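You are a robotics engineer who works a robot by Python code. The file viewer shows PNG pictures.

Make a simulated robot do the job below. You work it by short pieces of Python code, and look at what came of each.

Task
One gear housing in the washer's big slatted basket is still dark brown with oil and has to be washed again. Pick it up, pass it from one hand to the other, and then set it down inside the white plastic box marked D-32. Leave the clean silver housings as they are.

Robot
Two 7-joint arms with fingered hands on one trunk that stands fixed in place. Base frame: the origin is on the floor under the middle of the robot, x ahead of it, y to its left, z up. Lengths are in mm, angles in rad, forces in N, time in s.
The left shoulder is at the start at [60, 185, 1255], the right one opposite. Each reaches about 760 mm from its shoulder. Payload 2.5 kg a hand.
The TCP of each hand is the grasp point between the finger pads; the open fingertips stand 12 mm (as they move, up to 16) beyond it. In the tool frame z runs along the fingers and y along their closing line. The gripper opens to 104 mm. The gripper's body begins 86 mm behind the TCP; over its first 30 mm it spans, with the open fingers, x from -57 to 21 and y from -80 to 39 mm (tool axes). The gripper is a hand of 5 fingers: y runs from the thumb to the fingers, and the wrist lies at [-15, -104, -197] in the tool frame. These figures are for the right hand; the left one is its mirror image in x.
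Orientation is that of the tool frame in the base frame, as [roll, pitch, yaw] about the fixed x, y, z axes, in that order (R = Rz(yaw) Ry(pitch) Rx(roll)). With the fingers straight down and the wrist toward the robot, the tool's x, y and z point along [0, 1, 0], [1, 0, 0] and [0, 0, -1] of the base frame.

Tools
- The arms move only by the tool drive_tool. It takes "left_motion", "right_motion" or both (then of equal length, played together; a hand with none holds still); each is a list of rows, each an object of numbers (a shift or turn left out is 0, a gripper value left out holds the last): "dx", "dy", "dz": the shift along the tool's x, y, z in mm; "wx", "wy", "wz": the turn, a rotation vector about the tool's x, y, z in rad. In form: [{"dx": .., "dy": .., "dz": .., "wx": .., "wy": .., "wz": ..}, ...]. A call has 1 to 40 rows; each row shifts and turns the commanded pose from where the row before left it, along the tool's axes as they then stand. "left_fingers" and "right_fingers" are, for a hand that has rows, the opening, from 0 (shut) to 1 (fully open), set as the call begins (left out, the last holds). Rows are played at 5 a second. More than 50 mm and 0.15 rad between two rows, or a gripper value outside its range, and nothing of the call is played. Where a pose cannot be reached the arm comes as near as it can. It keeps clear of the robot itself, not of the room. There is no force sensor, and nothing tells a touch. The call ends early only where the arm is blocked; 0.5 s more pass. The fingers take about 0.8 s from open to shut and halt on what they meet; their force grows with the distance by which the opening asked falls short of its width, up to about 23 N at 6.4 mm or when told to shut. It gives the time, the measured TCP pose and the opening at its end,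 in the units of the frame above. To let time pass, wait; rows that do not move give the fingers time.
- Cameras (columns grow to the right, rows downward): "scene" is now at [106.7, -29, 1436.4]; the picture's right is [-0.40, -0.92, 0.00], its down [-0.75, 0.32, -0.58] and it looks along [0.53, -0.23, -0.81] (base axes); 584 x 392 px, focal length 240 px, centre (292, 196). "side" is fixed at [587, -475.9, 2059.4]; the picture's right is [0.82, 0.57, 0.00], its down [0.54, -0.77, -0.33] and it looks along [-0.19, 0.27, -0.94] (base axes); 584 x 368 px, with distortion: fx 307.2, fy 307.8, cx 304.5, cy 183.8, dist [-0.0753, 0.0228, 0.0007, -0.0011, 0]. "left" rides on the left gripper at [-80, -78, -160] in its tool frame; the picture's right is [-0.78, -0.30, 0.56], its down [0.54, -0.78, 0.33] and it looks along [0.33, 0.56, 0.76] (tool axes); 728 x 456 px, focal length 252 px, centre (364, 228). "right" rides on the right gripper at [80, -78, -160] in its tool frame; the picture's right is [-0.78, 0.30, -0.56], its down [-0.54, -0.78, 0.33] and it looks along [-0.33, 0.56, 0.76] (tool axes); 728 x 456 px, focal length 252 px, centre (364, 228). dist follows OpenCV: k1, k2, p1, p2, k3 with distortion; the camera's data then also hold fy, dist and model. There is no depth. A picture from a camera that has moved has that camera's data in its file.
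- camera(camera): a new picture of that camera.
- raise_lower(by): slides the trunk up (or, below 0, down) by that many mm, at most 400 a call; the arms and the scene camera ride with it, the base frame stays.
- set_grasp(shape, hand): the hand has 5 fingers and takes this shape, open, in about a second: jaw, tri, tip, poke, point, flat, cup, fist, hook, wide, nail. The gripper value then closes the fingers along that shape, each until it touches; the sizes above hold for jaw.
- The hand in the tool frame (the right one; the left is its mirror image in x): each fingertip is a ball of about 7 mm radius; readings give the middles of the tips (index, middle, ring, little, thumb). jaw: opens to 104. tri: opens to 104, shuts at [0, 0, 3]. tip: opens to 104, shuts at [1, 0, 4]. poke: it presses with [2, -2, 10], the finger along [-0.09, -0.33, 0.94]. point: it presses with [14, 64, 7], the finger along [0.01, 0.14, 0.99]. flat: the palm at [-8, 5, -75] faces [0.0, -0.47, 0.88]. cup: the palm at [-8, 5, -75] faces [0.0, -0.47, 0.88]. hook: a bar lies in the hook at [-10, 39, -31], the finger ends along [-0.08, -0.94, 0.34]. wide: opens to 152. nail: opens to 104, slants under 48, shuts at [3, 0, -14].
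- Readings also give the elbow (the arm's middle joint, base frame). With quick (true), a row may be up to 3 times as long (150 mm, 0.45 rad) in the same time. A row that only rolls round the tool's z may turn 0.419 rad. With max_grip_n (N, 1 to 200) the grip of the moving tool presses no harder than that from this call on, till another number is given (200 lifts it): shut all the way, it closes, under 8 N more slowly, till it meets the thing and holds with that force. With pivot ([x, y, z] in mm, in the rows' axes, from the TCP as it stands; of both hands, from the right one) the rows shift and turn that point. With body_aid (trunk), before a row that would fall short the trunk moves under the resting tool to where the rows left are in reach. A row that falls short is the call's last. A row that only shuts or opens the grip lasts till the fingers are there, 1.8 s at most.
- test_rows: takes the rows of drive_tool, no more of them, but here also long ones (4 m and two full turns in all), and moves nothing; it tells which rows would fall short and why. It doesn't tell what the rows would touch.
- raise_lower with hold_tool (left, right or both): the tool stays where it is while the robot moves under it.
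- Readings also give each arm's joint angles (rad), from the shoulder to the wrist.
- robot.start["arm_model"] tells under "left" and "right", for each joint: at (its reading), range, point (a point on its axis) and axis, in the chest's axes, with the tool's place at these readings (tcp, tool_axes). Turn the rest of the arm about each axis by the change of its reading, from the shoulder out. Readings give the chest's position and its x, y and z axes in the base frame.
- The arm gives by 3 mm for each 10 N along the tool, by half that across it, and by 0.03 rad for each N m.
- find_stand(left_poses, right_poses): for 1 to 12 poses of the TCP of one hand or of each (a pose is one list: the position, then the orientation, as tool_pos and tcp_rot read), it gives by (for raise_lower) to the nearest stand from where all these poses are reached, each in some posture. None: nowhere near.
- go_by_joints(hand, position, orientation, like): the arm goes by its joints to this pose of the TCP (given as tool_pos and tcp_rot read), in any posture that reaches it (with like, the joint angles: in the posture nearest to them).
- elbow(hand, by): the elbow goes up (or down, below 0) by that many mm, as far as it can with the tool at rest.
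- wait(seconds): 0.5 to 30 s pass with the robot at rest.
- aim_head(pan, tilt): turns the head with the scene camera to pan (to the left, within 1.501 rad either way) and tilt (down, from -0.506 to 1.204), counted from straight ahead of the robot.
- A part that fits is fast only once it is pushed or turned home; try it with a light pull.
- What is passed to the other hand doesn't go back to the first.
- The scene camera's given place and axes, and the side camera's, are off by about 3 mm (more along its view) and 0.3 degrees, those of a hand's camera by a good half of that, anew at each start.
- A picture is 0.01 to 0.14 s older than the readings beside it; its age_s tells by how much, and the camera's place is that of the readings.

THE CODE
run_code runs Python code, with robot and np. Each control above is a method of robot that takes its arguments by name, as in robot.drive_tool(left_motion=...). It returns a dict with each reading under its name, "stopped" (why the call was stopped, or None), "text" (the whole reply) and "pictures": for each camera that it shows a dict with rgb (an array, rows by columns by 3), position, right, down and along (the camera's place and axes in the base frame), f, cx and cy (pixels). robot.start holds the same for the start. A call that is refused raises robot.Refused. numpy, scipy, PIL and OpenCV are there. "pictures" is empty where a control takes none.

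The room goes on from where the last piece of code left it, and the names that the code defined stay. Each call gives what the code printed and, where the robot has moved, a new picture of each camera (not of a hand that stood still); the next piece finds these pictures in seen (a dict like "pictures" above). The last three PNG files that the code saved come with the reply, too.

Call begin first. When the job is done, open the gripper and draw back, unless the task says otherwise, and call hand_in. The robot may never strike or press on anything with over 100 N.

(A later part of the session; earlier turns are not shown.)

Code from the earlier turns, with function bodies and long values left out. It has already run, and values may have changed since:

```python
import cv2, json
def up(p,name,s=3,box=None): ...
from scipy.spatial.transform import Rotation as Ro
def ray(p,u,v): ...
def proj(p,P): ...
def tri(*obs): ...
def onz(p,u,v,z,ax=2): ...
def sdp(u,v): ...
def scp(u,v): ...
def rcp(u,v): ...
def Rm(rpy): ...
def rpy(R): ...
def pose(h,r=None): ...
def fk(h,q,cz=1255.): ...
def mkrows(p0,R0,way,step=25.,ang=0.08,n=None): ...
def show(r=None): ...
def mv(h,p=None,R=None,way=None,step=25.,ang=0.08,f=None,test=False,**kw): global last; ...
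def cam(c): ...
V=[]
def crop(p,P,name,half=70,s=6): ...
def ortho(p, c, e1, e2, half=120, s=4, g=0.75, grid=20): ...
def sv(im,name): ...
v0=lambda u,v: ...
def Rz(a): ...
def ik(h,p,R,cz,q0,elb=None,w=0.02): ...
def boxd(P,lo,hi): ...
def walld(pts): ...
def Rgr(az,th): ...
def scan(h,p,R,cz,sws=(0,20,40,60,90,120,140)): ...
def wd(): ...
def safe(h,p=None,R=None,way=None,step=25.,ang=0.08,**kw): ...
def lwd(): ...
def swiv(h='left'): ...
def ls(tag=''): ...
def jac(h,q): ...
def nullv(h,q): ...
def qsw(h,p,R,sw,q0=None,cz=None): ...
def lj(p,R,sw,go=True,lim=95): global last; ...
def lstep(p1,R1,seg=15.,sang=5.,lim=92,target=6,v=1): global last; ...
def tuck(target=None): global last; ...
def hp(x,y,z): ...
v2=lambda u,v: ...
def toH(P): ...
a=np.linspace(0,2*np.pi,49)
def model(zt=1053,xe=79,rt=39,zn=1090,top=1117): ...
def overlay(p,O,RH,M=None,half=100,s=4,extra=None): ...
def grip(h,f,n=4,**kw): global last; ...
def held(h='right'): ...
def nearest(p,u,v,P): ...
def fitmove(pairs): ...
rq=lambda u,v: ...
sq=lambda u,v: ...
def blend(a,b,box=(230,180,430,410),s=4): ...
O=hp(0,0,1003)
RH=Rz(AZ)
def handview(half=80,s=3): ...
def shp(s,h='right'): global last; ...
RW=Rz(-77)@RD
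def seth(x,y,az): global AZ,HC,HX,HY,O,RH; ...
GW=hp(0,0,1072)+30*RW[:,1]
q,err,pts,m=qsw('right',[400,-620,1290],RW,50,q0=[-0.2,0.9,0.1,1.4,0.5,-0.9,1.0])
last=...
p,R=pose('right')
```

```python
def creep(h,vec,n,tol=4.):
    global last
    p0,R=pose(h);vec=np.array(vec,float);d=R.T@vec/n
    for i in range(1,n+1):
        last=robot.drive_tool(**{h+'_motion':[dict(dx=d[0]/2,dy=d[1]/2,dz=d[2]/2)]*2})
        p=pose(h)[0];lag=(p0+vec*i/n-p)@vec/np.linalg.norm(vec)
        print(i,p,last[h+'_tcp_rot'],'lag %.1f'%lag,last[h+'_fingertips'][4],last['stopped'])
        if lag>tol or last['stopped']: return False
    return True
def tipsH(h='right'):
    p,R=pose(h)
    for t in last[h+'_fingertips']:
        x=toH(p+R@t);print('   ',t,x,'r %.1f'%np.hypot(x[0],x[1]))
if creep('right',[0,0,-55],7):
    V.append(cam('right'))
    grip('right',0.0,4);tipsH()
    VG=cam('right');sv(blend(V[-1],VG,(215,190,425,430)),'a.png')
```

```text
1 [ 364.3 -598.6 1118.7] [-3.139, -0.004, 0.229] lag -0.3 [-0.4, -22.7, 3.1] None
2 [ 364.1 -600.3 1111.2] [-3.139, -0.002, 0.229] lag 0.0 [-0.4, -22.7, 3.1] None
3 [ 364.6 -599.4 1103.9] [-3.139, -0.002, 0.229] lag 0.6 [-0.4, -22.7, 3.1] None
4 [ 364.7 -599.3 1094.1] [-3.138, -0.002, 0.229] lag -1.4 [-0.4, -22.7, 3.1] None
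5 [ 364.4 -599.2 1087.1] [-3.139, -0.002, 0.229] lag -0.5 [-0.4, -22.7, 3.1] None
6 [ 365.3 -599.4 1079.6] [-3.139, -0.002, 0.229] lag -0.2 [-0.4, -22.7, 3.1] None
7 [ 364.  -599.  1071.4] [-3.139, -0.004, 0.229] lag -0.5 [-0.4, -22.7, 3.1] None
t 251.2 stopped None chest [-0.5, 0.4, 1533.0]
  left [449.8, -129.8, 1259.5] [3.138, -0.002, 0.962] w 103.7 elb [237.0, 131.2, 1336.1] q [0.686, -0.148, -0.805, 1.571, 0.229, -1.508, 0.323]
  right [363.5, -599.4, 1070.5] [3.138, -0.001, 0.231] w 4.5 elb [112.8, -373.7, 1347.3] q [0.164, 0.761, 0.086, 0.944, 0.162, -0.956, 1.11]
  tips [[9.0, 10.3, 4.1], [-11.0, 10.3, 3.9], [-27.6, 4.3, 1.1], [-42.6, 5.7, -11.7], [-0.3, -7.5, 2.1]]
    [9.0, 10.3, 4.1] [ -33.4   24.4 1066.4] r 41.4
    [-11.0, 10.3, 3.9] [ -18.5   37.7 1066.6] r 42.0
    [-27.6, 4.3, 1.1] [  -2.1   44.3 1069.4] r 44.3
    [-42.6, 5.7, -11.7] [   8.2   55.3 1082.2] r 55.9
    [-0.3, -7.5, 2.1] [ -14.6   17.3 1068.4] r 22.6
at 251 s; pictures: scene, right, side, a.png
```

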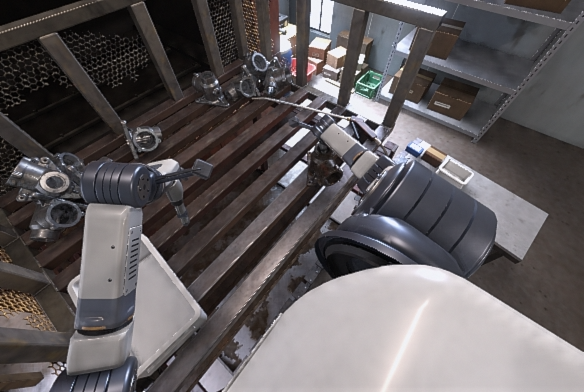

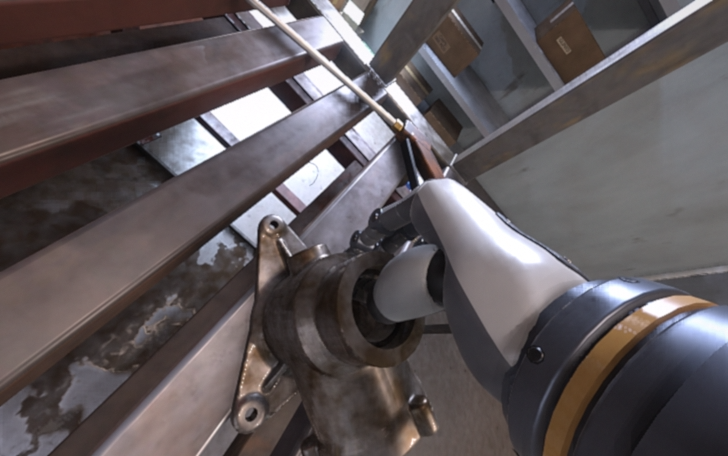

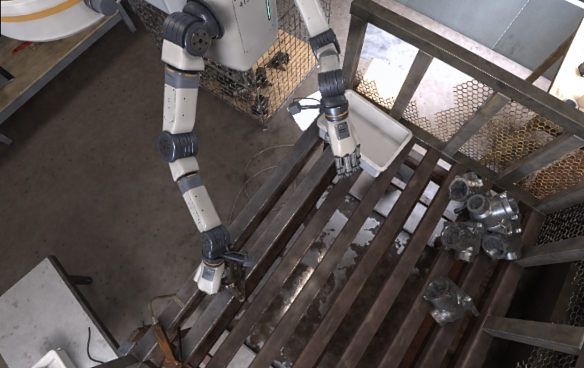

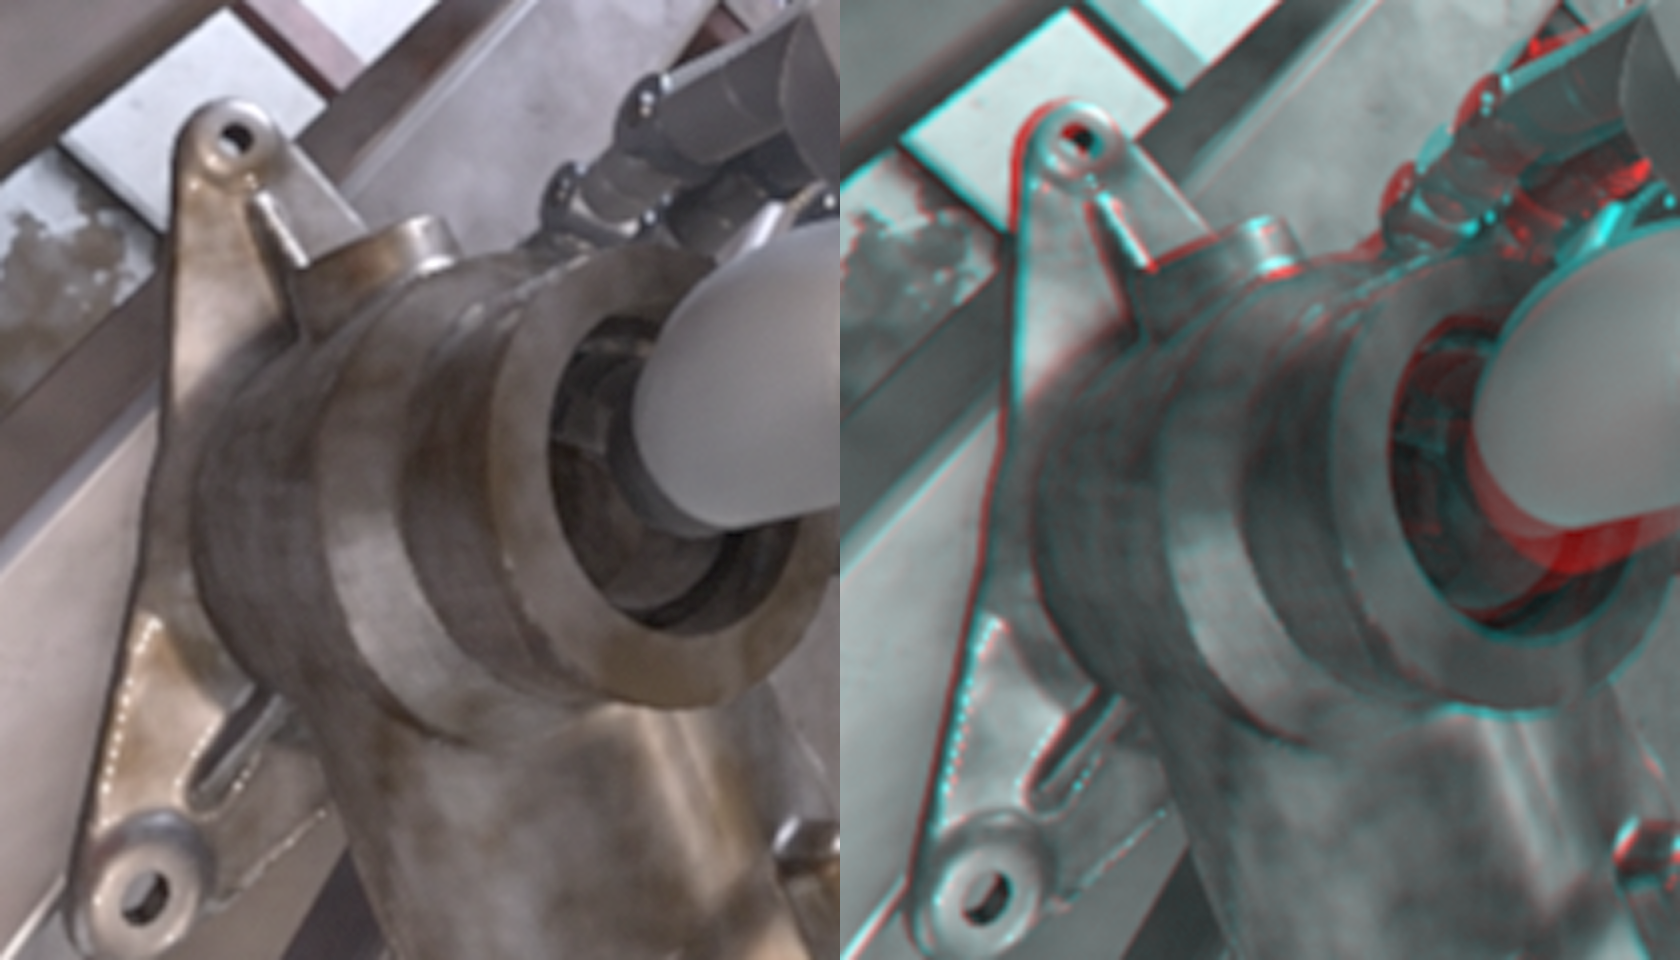

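```python
pw,Rw=pose('right');W=[VG]
for i in range(4):
    last=robot.drive_tool(right_motion=[dict(dz=-2)]*3)
    print(last['right_tool_pos'],last['right_tcp_rot'],last['right_width'],last['right_fingertips'],last['stopped']);W.append(cam('right'))
bx=(215,190,435,450)
def g7(x,box=bx,s=2.5): return ((cv2.resize(x['rgb'][box[1]:box[3],box[0]:box[2]],None,fx=s,fy=s,interpolation=cv2.INTER_CUBIC)/255.)**0.7*255).astype(np.uint8)
sv(np.hstack([g7(W[i]) for i in (0,2,4)]),'a.png');sv(blend(W[3],W[4],bx,3.5),'b.png')
```

```text
[364.1, -600.1, 1075.3] [-3.141, -0.003, 0.231] 4.7 [[7.8, 9.8, 3.9], [-11.0, 10.3, 3.9], [-27.6, 4.3, 1.1], [-42.6, 5.7, -11.7], [-0.3, -7.5, 2.1]] None
[363.0, -599.7, 1078.5] [3.134, -0.004, 0.233] 5.5 [[7.3, 11.2, 4.0], [-11.0, 10.3, 3.9], [-27.6, 4.3, 1.1], [-42.6, 5.7, -11.7], [1.5, -8.3, 2.1]] None
[364.4, -599.5, 1089.5] [-3.141, 0.0, 0.231] 5.6 [[1.1, 10.6, 4.2], [-10.1, 9.6, 2.9], [-27.6, 4.3, 1.1], [-42.6, 5.7, -11.7], [3.9, -8.9, 1.7]] None
[365.0, -598.9, 1095.2] [-3.139, 0.0, 0.231] 4.9 [[3.0, 11.8, 4.5], [-11.8, 7.8, 2.7], [-27.6, 4.3, 1.1], [-42.6, 5.7, -11.7], [1.6, -6.7, 2.6]] None
at 256 s; pictures: scene, right, side, a.png, b.png
```

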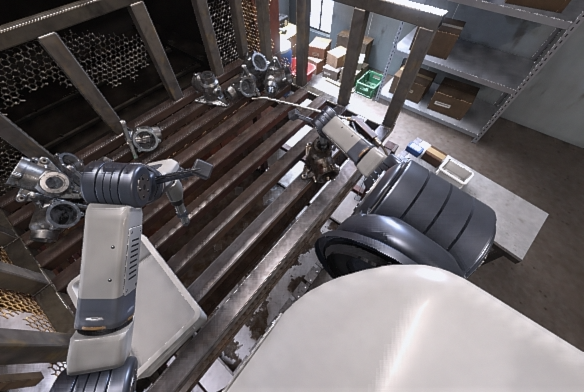

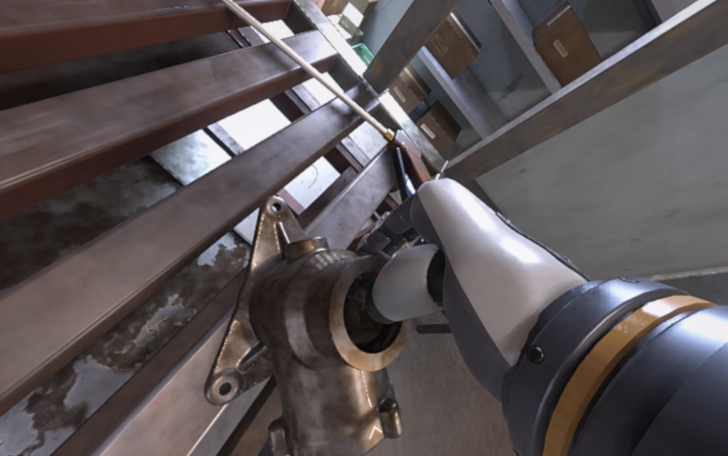

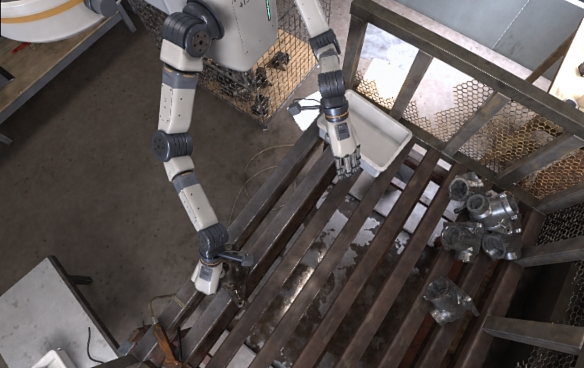

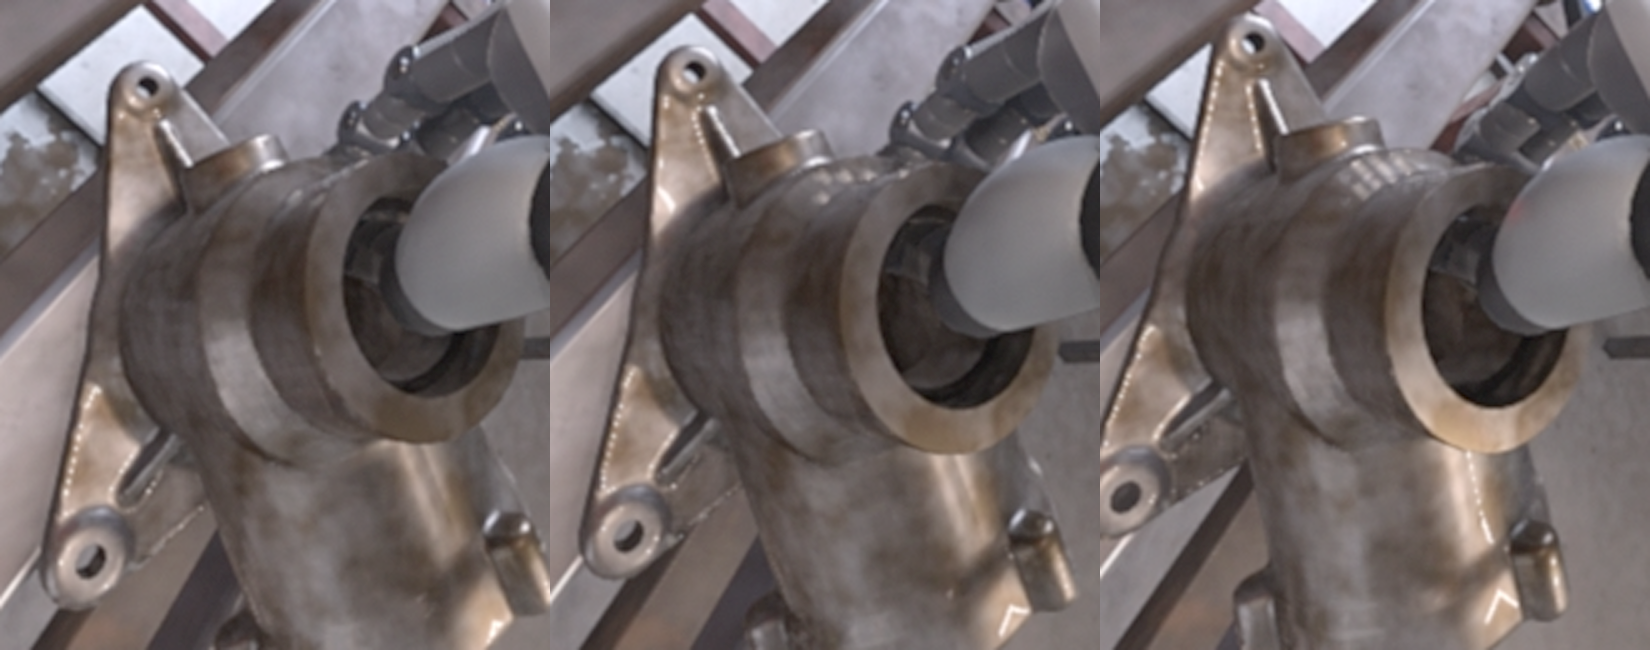

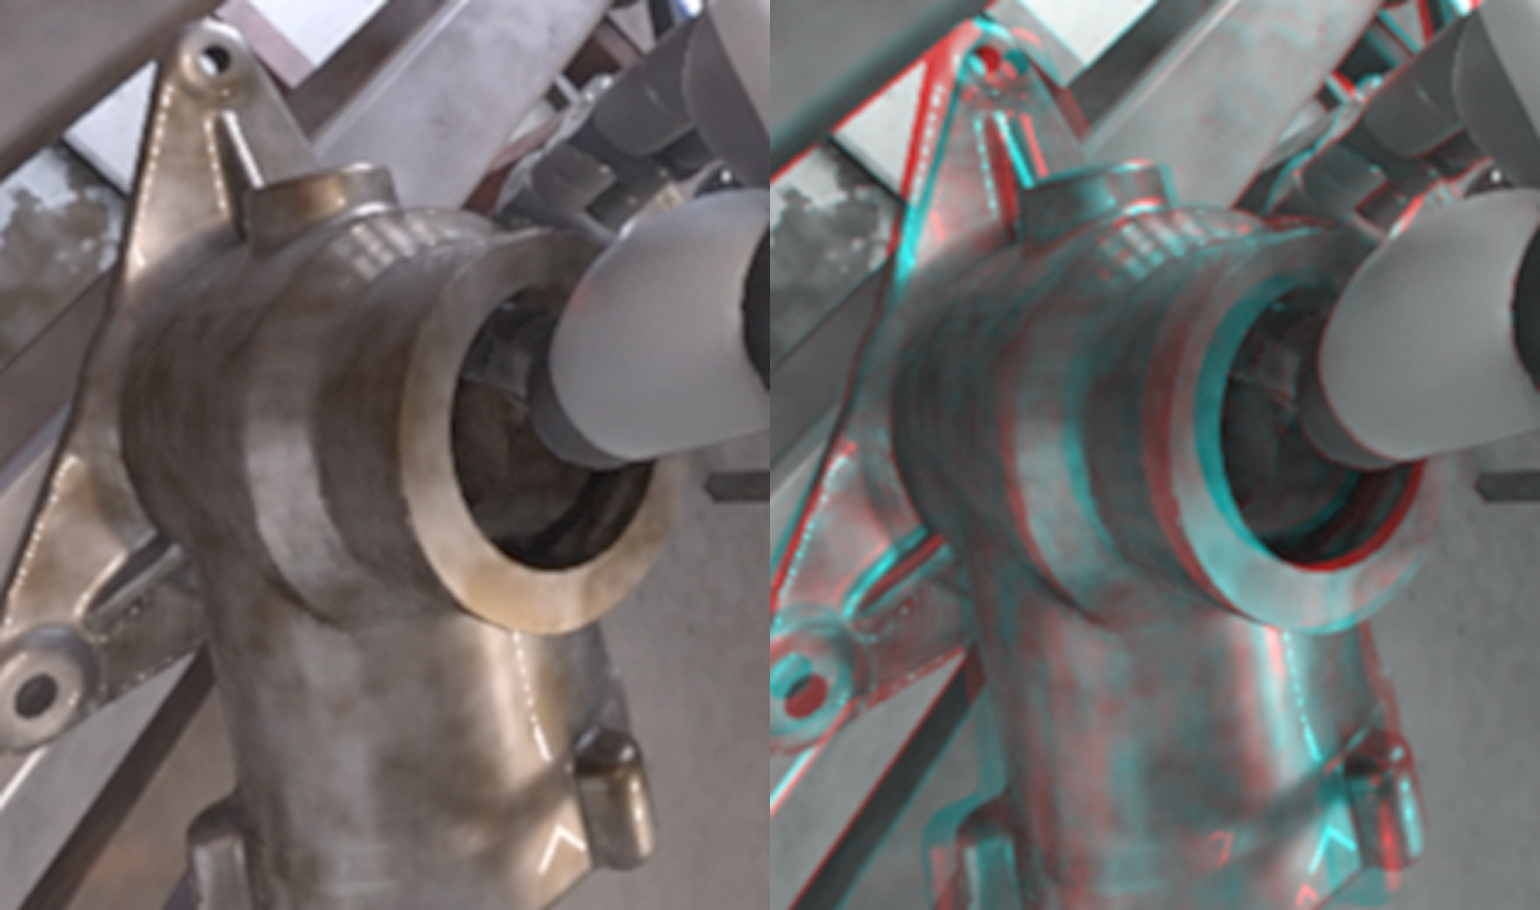

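```python
wq=lambda u,v:(215+u/2.5,190+v/2.5)
cH=hp(0,0,1003);pairs=[]
for P,a0,a1 in [(hp(-90,0,1014),(147,86),(152,41)),(hp(38.5,-62,1014),(90,561),(25,496)),(hp(0,0,1118),(418,296),(396,305)),(hp(66,5,1101),(512,520),(435,530))]:
    pairs.append((nearest(W[0],*wq(*a0),P),W[4],wq(*a1),1))
def report(x,res):
    print('shift H',(RH.T@x[:3]).round(1),'rot H deg',np.degrees(RH.T@x[3:]).round(1),res)
    Rf=Ro.from_rotvec(x[3:]).as_matrix()
    for n,P in dict(foot=hp(0,0,1003),earB=hp(-98,0,1003),earA=hp(38,-62,1003),earC=hp(38,62,1003),frontedge=hp(47,0,1003),mouthlow=hp(83,0,1016),pinch=hp(-22,24,1067)).items(): print(n,toH(cH+Rf@(P-cH)+x[:3]))
report(*fitmove(pairs))
last=robot.wait(seconds=5);W.append(cam('right'));print(last['right_fingertips'])
sv(blend(W[4],W[5],bx,3.5),'b.png')
up(cam('scene'),'c.png',8,(280,115,390,215))
```

```text
shift H [-16.8  -5.4  18.9] rot H deg [-2.4  8.8 -6.2] [0.3 0.6 0.8 1. ]
foot [ -16.8   -5.4 1021.9]
earB [-113.1    5.4 1036.7]
earA [  14.   -71.2 1019.3]
earC [  26.9   51.9 1013. ]
frontedge [  29.3  -10.6 1014.8]
mouthlow [  66.7  -14.2 1022.2]
pinch [ -26.    23.  1087.2]
[[6.2, 10.1, 4.5], [-10.5, 9.5, 3.9], [-27.6, 4.3, 1.1], [-42.6, 5.7, -11.7], [-1.4, -7.9, 1.8]]
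at 261 s; pictures: scene, side, b.png, c.png
```

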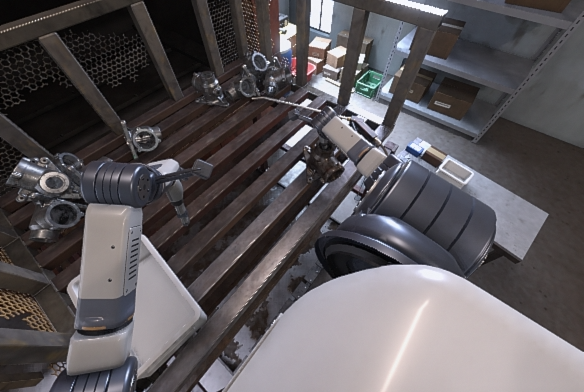

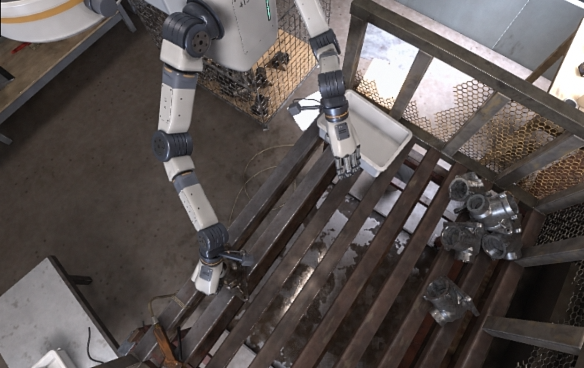

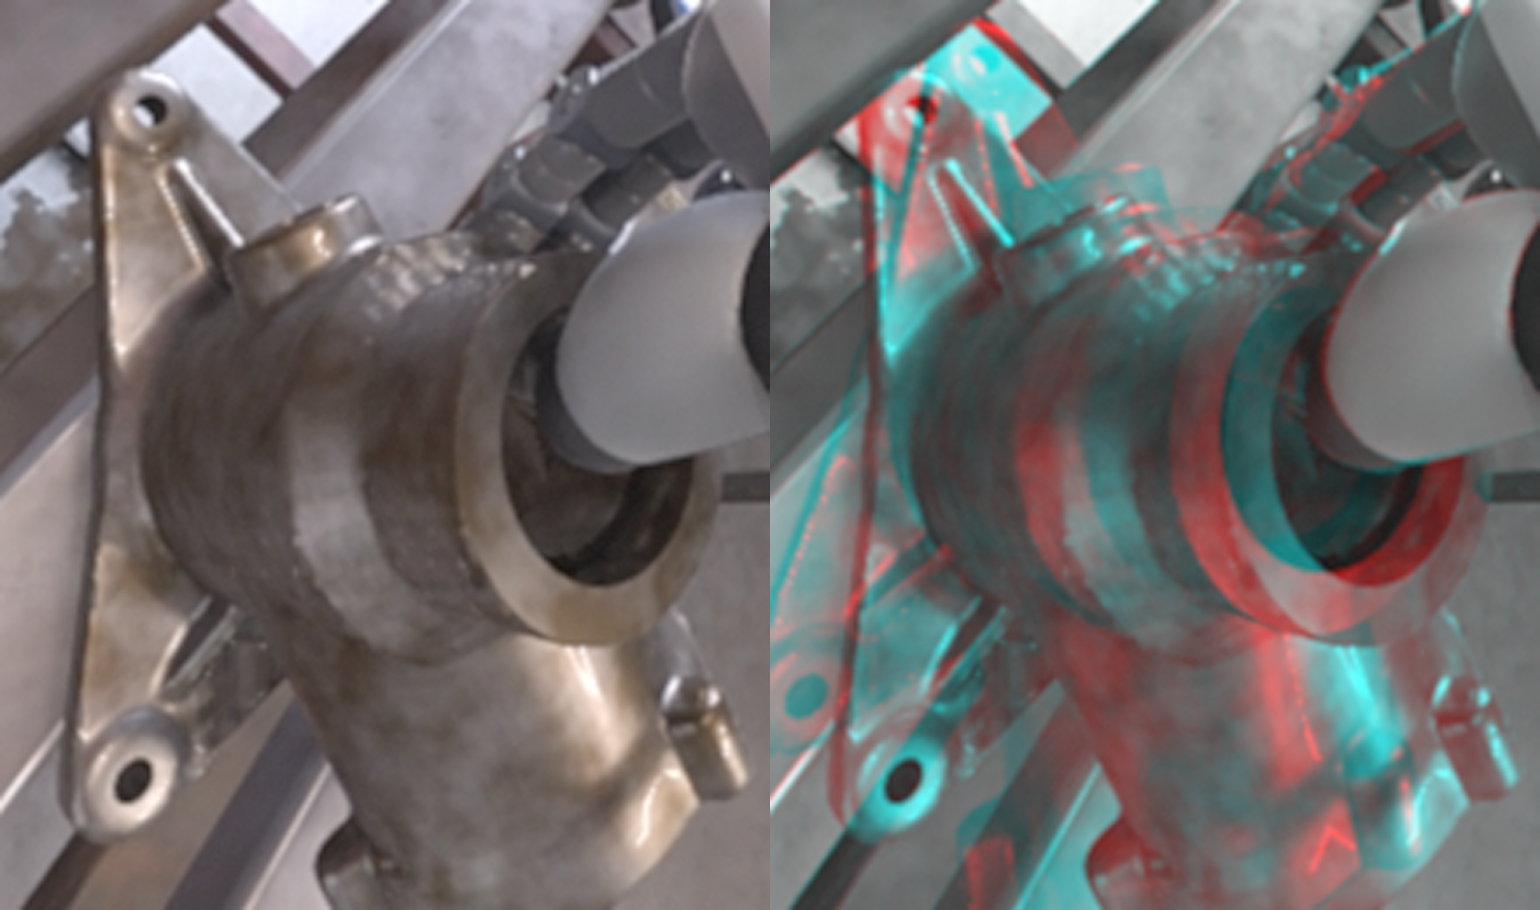

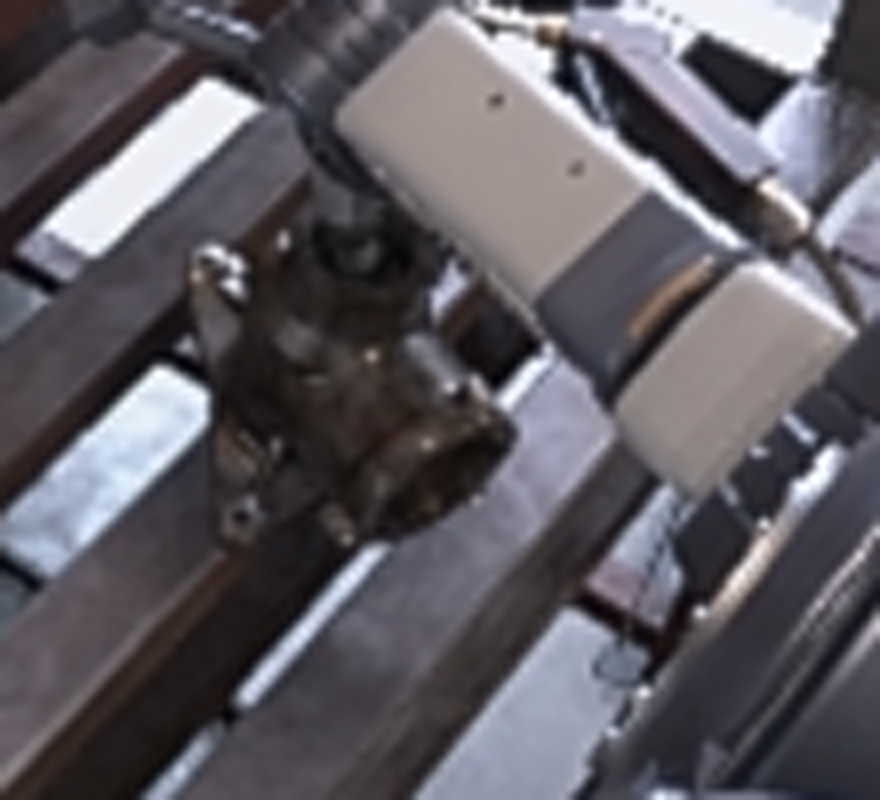

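```python
T=[]
for i in range(8):
    last=robot.wait(seconds=0.5 if i<4 else 2.0);T.append(cam('right'));print(last['clock'],last['right_tool_pos'],last['right_width'],last['right_fingertips'])
sv(np.vstack([np.hstack([g7(x,bx,1.8) for x in T[i:i+4]]) for i in (0,4)]),'a.png')
```

```text
261.4 [365.3, -598.4, 1095.1] 5.9 [[6.2, 10.1, 4.5], [-10.5, 9.5, 3.9], [-27.6, 4.3, 1.1], [-42.6, 5.7, -11.7], [-1.4, -7.9, 1.8]]
261.9 [365.2, -598.4, 1095.1] 6.0 [[4.5, 9.5, 3.4], [-10.5, 9.5, 3.9], [-27.6, 4.3, 1.1], [-42.6, 5.7, -11.7], [-1.4, -7.9, 1.8]]
262.4 [365.3, -598.4, 1095.1] 6.0 [[6.1, 9.9, 3.4], [-10.5, 9.5, 3.9], [-27.6, 4.3, 1.1], [-42.6, 5.7, -11.7], [-0.3, -8.0, 2.3]]
262.9 [365.3, -598.4, 1095.1] 5.9 [[9.2, 8.6, 4.2], [-10.5, 9.5, 3.9], [-27.6, 4.3, 1.1], [-42.6, 5.7, -11.7], [-1.0, -8.6, 1.9]]
264.9 [365.3, -598.4, 1095.1] 6.0 [[7.4, 9.9, 3.9], [-11.5, 9.7, 2.2], [-27.6, 4.3, 1.1], [-42.6, 5.7, -11.7], [0.0, -8.6, 1.8]]
266.9 [365.3, -598.4, 1095.1] 6.0 [[7.4, 9.9, 3.9], [-11.5, 9.7, 2.2], [-27.6, 4.3, 1.1], [-42.6, 5.7, -11.7], [0.0, -8.6, 1.8]]
268.9 [365.3, -598.4, 1095.1] 6.0 [[7.4, 9.9, 3.9], [-11.5, 9.7, 2.2], [-27.6, 4.3, 1.1], [-42.6, 5.7, -11.7], [0.0, -8.6, 1.8]]
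270.9 [365.3, -598.4, 1095.1] 6.0 [[7.4, 9.9, 3.9], [-11.5, 9.7, 2.2], [-27.6, 4.3, 1.1], [-42.6, 5.7, -11.7], [0.0, -8.6, 1.8]]
at 271 s; pictures: scene, side, a.png
```

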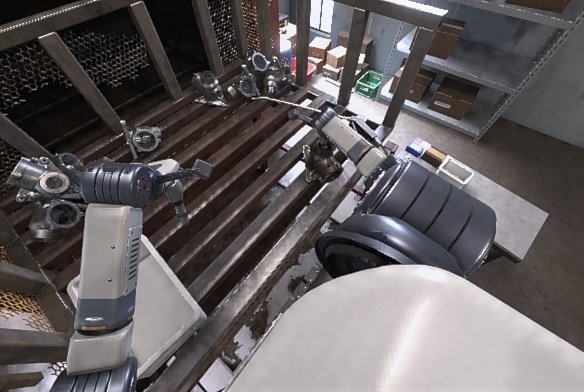

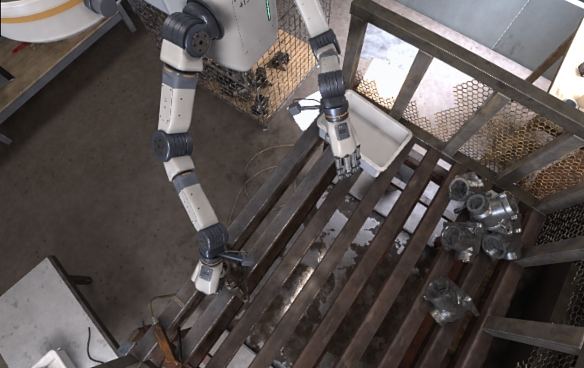

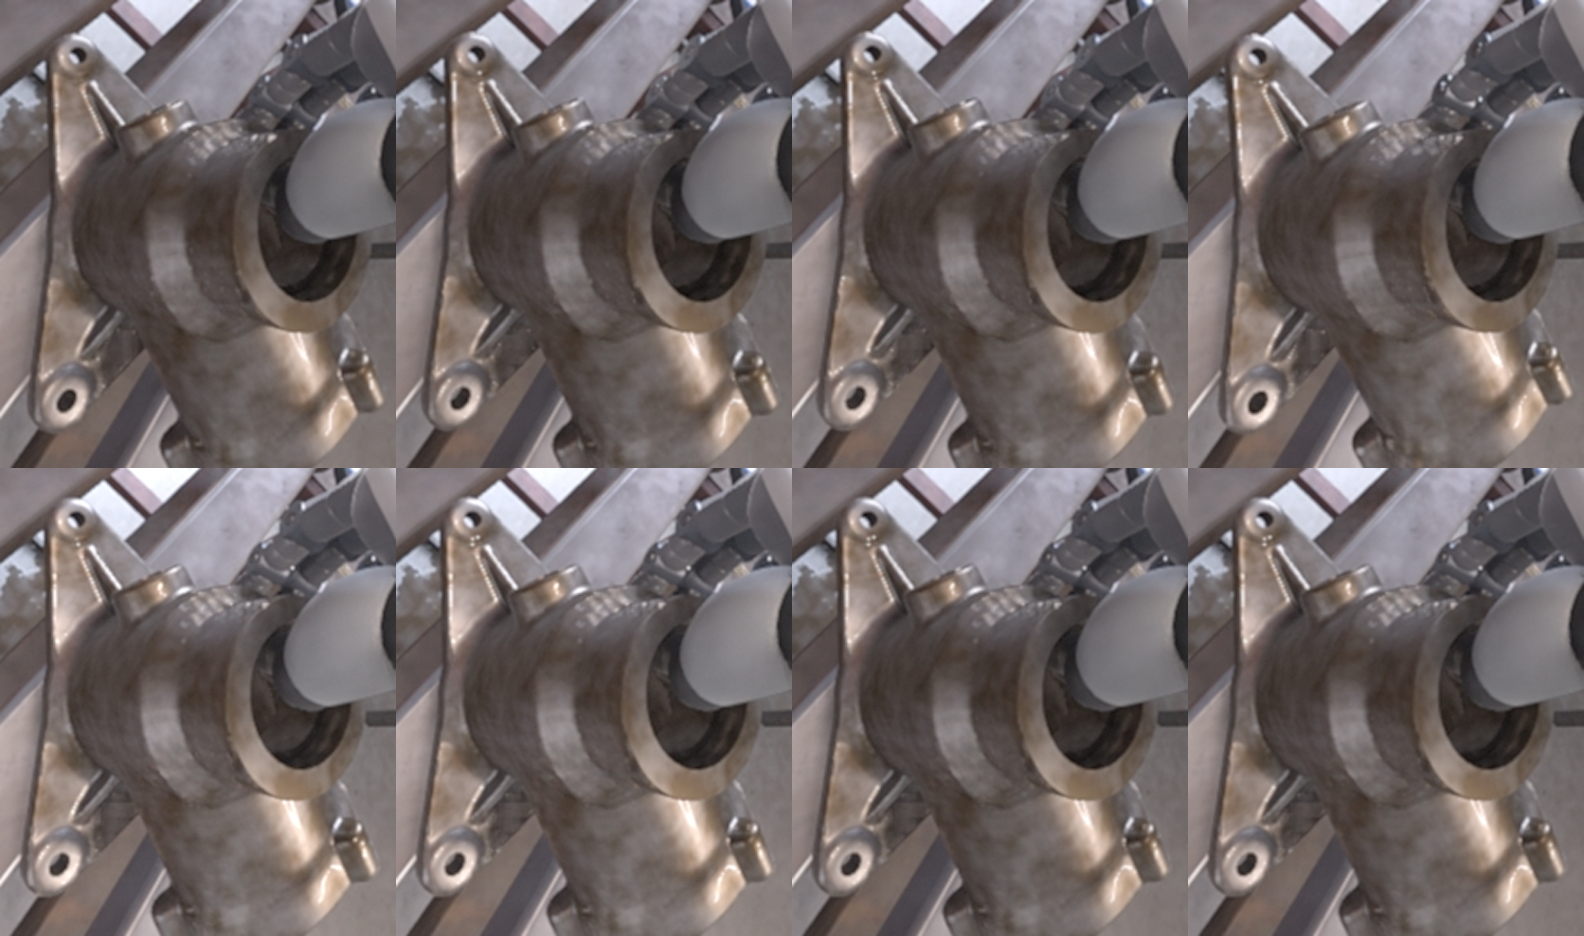

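```python
A0=T[-1]
last=robot.drive_tool(right_motion=[dict(dz=-2)]*8);show();print(last['right_fingertips']);A1=cam('right')
last=robot.wait(seconds=6);print(last['right_fingertips']);A2=cam('right')
sv(blend(A0,A1,bx,3.5),'a.png');sv(blend(A1,A2,bx,3.5),'b.png')
```

```text
t 272.8 stopped None chest [-0.1, -0.8, 1532.3]
  left [451.3, -129.4, 1259.8] [3.139, -0.002, 0.962] w 103.7 elb [237.0, 131.2, 1336.1] q [0.684, -0.148, -0.805, 1.571, 0.229, -1.508, 0.323]
  right [364.8, -600.5, 1112.5] [-3.141, -0.001, 0.231] w 6.3 elb [96.3, -386.6, 1354.3] q [0.086, 0.817, 0.15, 1.138, 0.22, -1.105, 1.096]
[[7.4, 9.9, 3.9], [-11.5, 9.7, 2.2], [-27.6, 4.3, 1.1], [-42.6, 5.7, -11.7], [1.3, -9.1, 1.9]]
[[7.4, 9.9, 3.9], [-11.5, 9.7, 2.2], [-27.6, 4.3, 1.1], [-42.6, 5.7, -11.7], [1.3, -9.1, 1.9]]
at 279 s; pictures: scene, right, side, a.png, b.png
```

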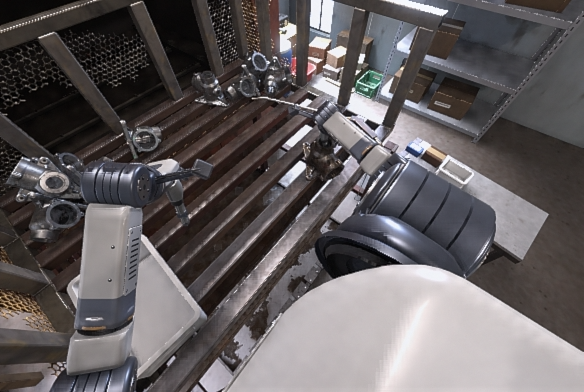

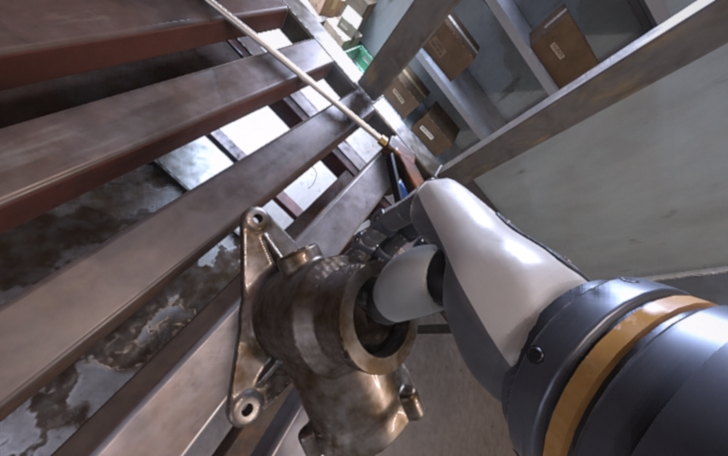

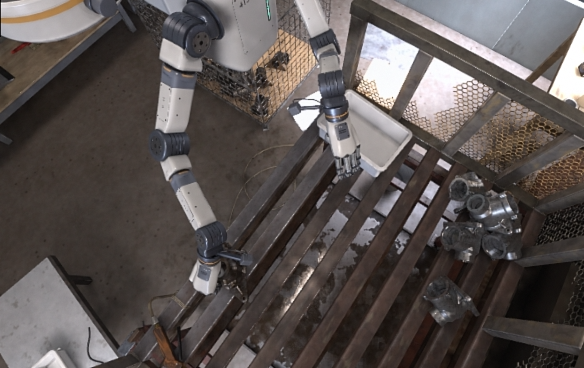

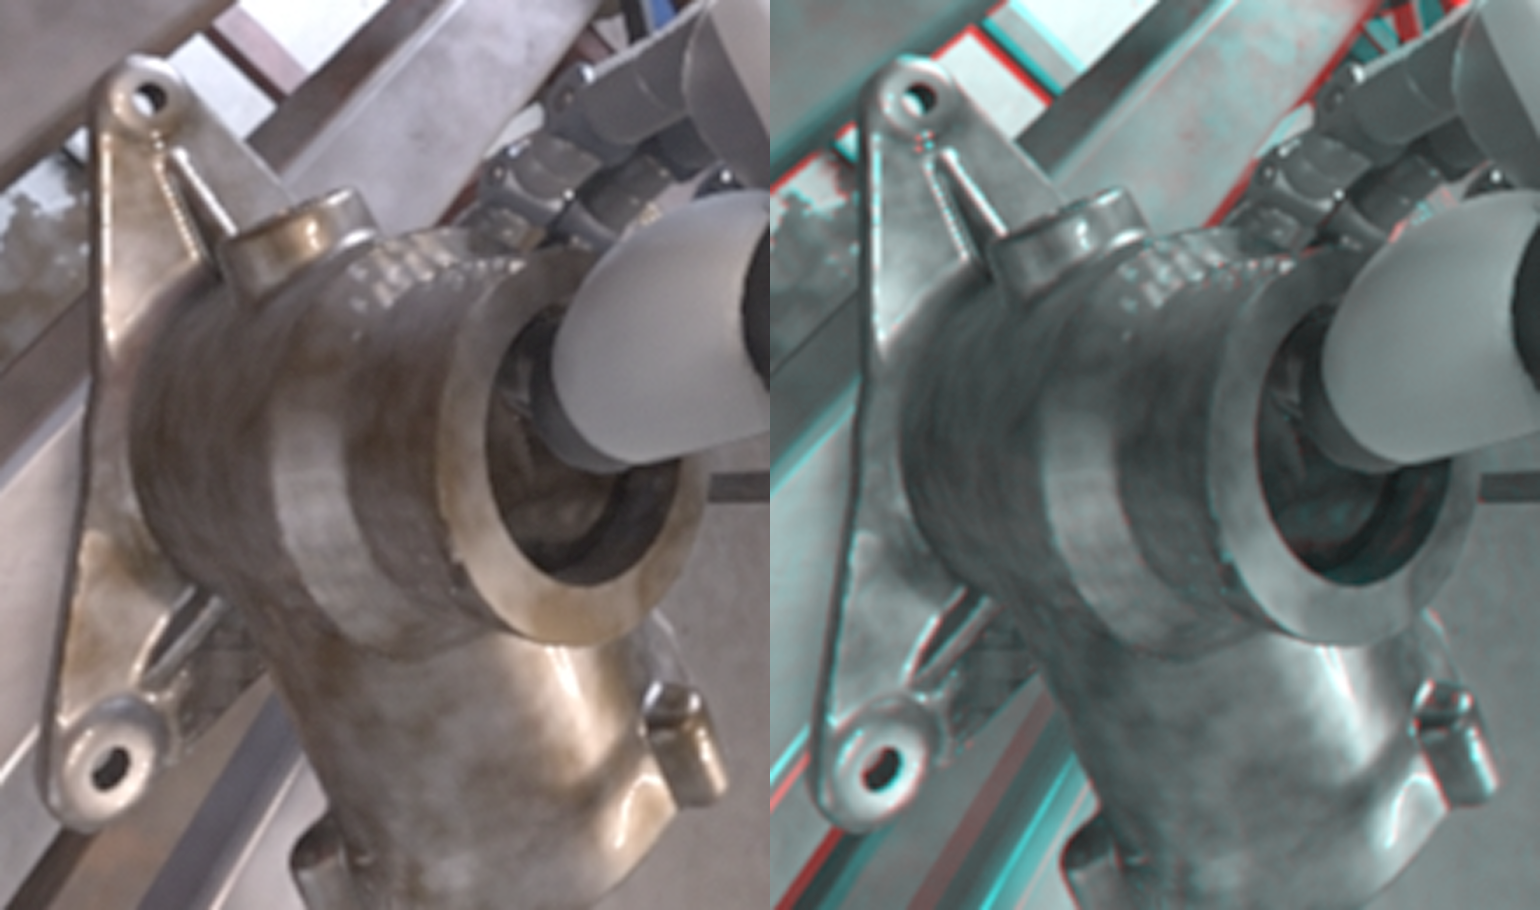

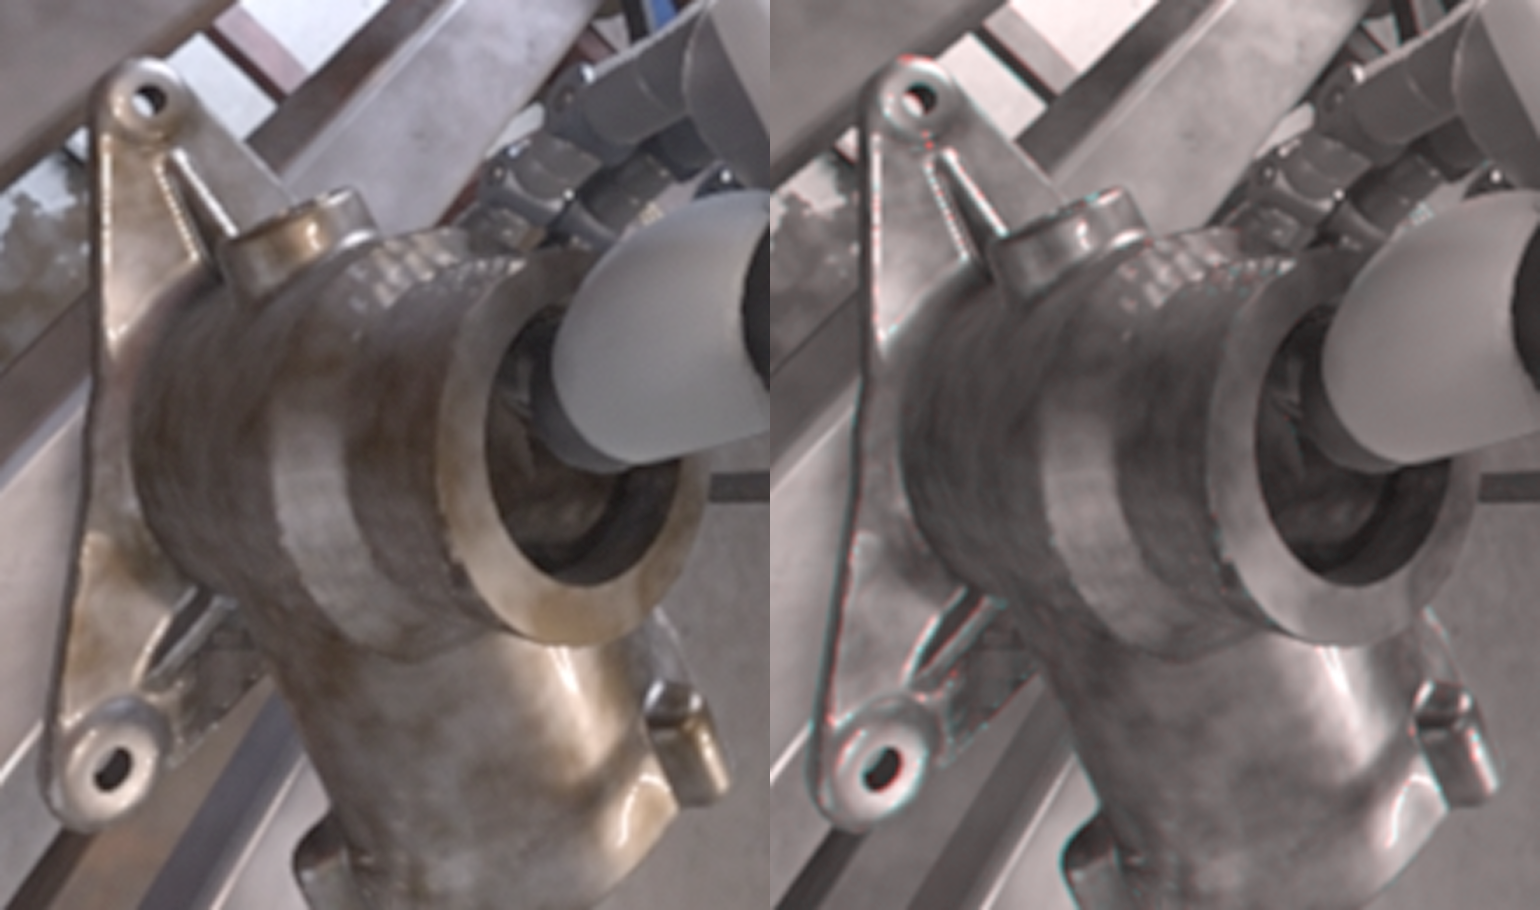

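```python
w35=lambda u,v:(215+u/3.5,190+v/3.5)
pairs=[];MP={}
for nme,P,a0,a1 in [('B',hp(-90,0,1014),(147,86),(150,100)),('A',hp(38.5,-62,1014),(90,561),(112,768)),('N',hp(0,0,1118),(418,296),(582,445)),('L',hp(66,5,1101),(512,520),(678,686))]:
    Pn=nearest(W[0],*wq(*a0),P);MP[nme]=RH.T@(Pn-O)
    pairs.append((Pn,A2,w35(*a1),1))
print({k:v.round(1) for k,v in MP.items()})
x,res=fitmove(pairs);report(x,res)
Rf=Ro.from_rotvec(x[3:]).as_matrix();Oc=O+x[:3];Rc=Rf@RH
p,R=pose('right');O_t=R.T@(Oc-p);RH_t=R.T@Rc
print('housing in tool',O_t.round(1),RH_t.round(2));print('tcp in housing',(-RH_t.T@O_t).round(1))
def model(zt=1053,xe=82,rt=39.5,zn=1091,top=1118):
    C=[np.c_[30*np.cos(a),30*np.sin(a),0*a+top],np.c_[21.3*np.cos(a),21.3*np.sin(a),0*a+top],
       np.c_[0*a+xe,rt*np.cos(a),zt+rt*np.sin(a)]]
    for x,y in [(38.5,-62),(38.5,62),(-90,0)]: C.append(np.c_[x+10*np.cos(a[::2]),y+10*np.sin(a[::2]),0*a[::2]+1014])
    return [c-[0,0,1003] for c in C]
sv(np.hstack([overlay(A2,*held(),half=133,s=3),overlay(cam('scene'),*held(),half=57,s=7)]),'a.png')
```

```text
{'B': array([-88.9,  -1.2,  10.2]), 'A': array([ 39.6, -63.1,  11.2]), 'N': array([  0.8,  -1.6, 114. ]), 'L': array([60.8, 10.4, 98.6])}
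shift H [-9.8 -7.4 32.6] rot H deg [-4.8  8.1  6.2] [0.3 0.3 0.4 0.5]
foot [  -9.8   -7.4 1035.6]
earB [-106.2  -17.3 1049.9]
earA [  34.6  -64.9 1034.8]
earC [  20.6   57.9 1025.4]
frontedge [  36.5   -2.6 1028.8]
mouthlow [  73.7    2.2 1036.4]
pinch [ -25.4   20.  1100.2]
housing in tool [ 11.5 -30.2  76.6] [[-0.8  -0.58 -0.16]
 [-0.58  0.81 -0.02]
 [ 0.15  0.07 -0.99]]
tcp in housing [-19.5  25.4  76.7]
origin 207 190 s 3
origin 268 99 s 7
at 279 s; pictures: a.png
```

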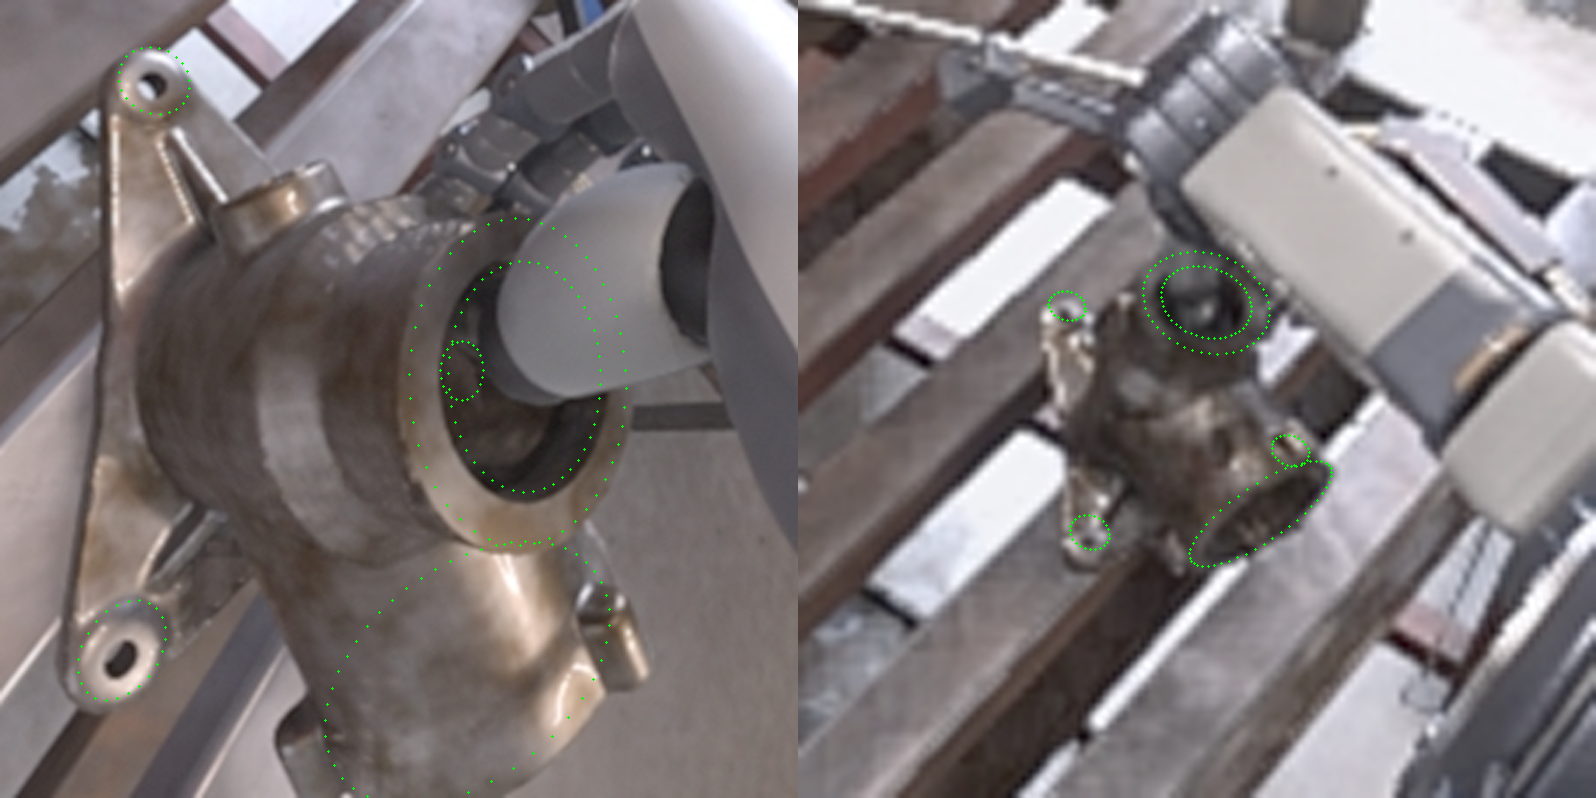

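```python
def handfor(Ot,Rt):
    R=Rt@RH_t.T;return np.array(Ot,float)-R@O_t,R
p1,R1=handfor([341,-560,1003+18],Rz(174));print(p1,np.degrees(rpy(R1)))
safe('right',p1,R1,step=4,ang=0.03)
last=robot.wait(seconds=1);A3=cam('right');print(last['right_fingertips'])
sv(blend(A2,A3,bx,3.5),'a.png')
sv(ortho(cam('scene'),[341,-560,1003],[0,-1,0],[1,0,0],140,3),'b.png')
```

```text
[ 357.73142024 -587.34269532 1097.68886485] [-178.61421526    9.30928306   29.75777586]
every row is in reach
right fingertips at the last pose, as now bent (base frame): [[368.0, -592.0, 1092.0], [352.0, -600.0, 1096.0], [336.0, -605.0, 1101.0], [325.0, -612.0, 1116.0], [354.0, -578.0, 1096.0]]
t 281.5 stopped None chest [-0.2, -0.8, 1532.3]
  left [451.3, -129.4, 1259.8] [3.139, -0.002, 0.962] w 103.7 elb [237.0, 131.2, 1336.1] q [0.684, -0.148, -0.805, 1.571, 0.229, -1.508, 0.323]
  right [357.3, -587.4, 1096.7] [-3.118, 0.156, 0.519] w 6.1 elb [89.6, -387.8, 1356.1] q [0.051, 0.85, 0.061, 1.154, 0.283, -1.042, 0.855]
[[7.4, 9.9, 3.9], [-10.7, 6.4, 3.6], [-27.6, 4.3, 1.1], [-42.6, 5.7, -11.7], [2.6, -8.8, 3.0]]
at 283 s; pictures: scene, right, side, a.png, b.png
```

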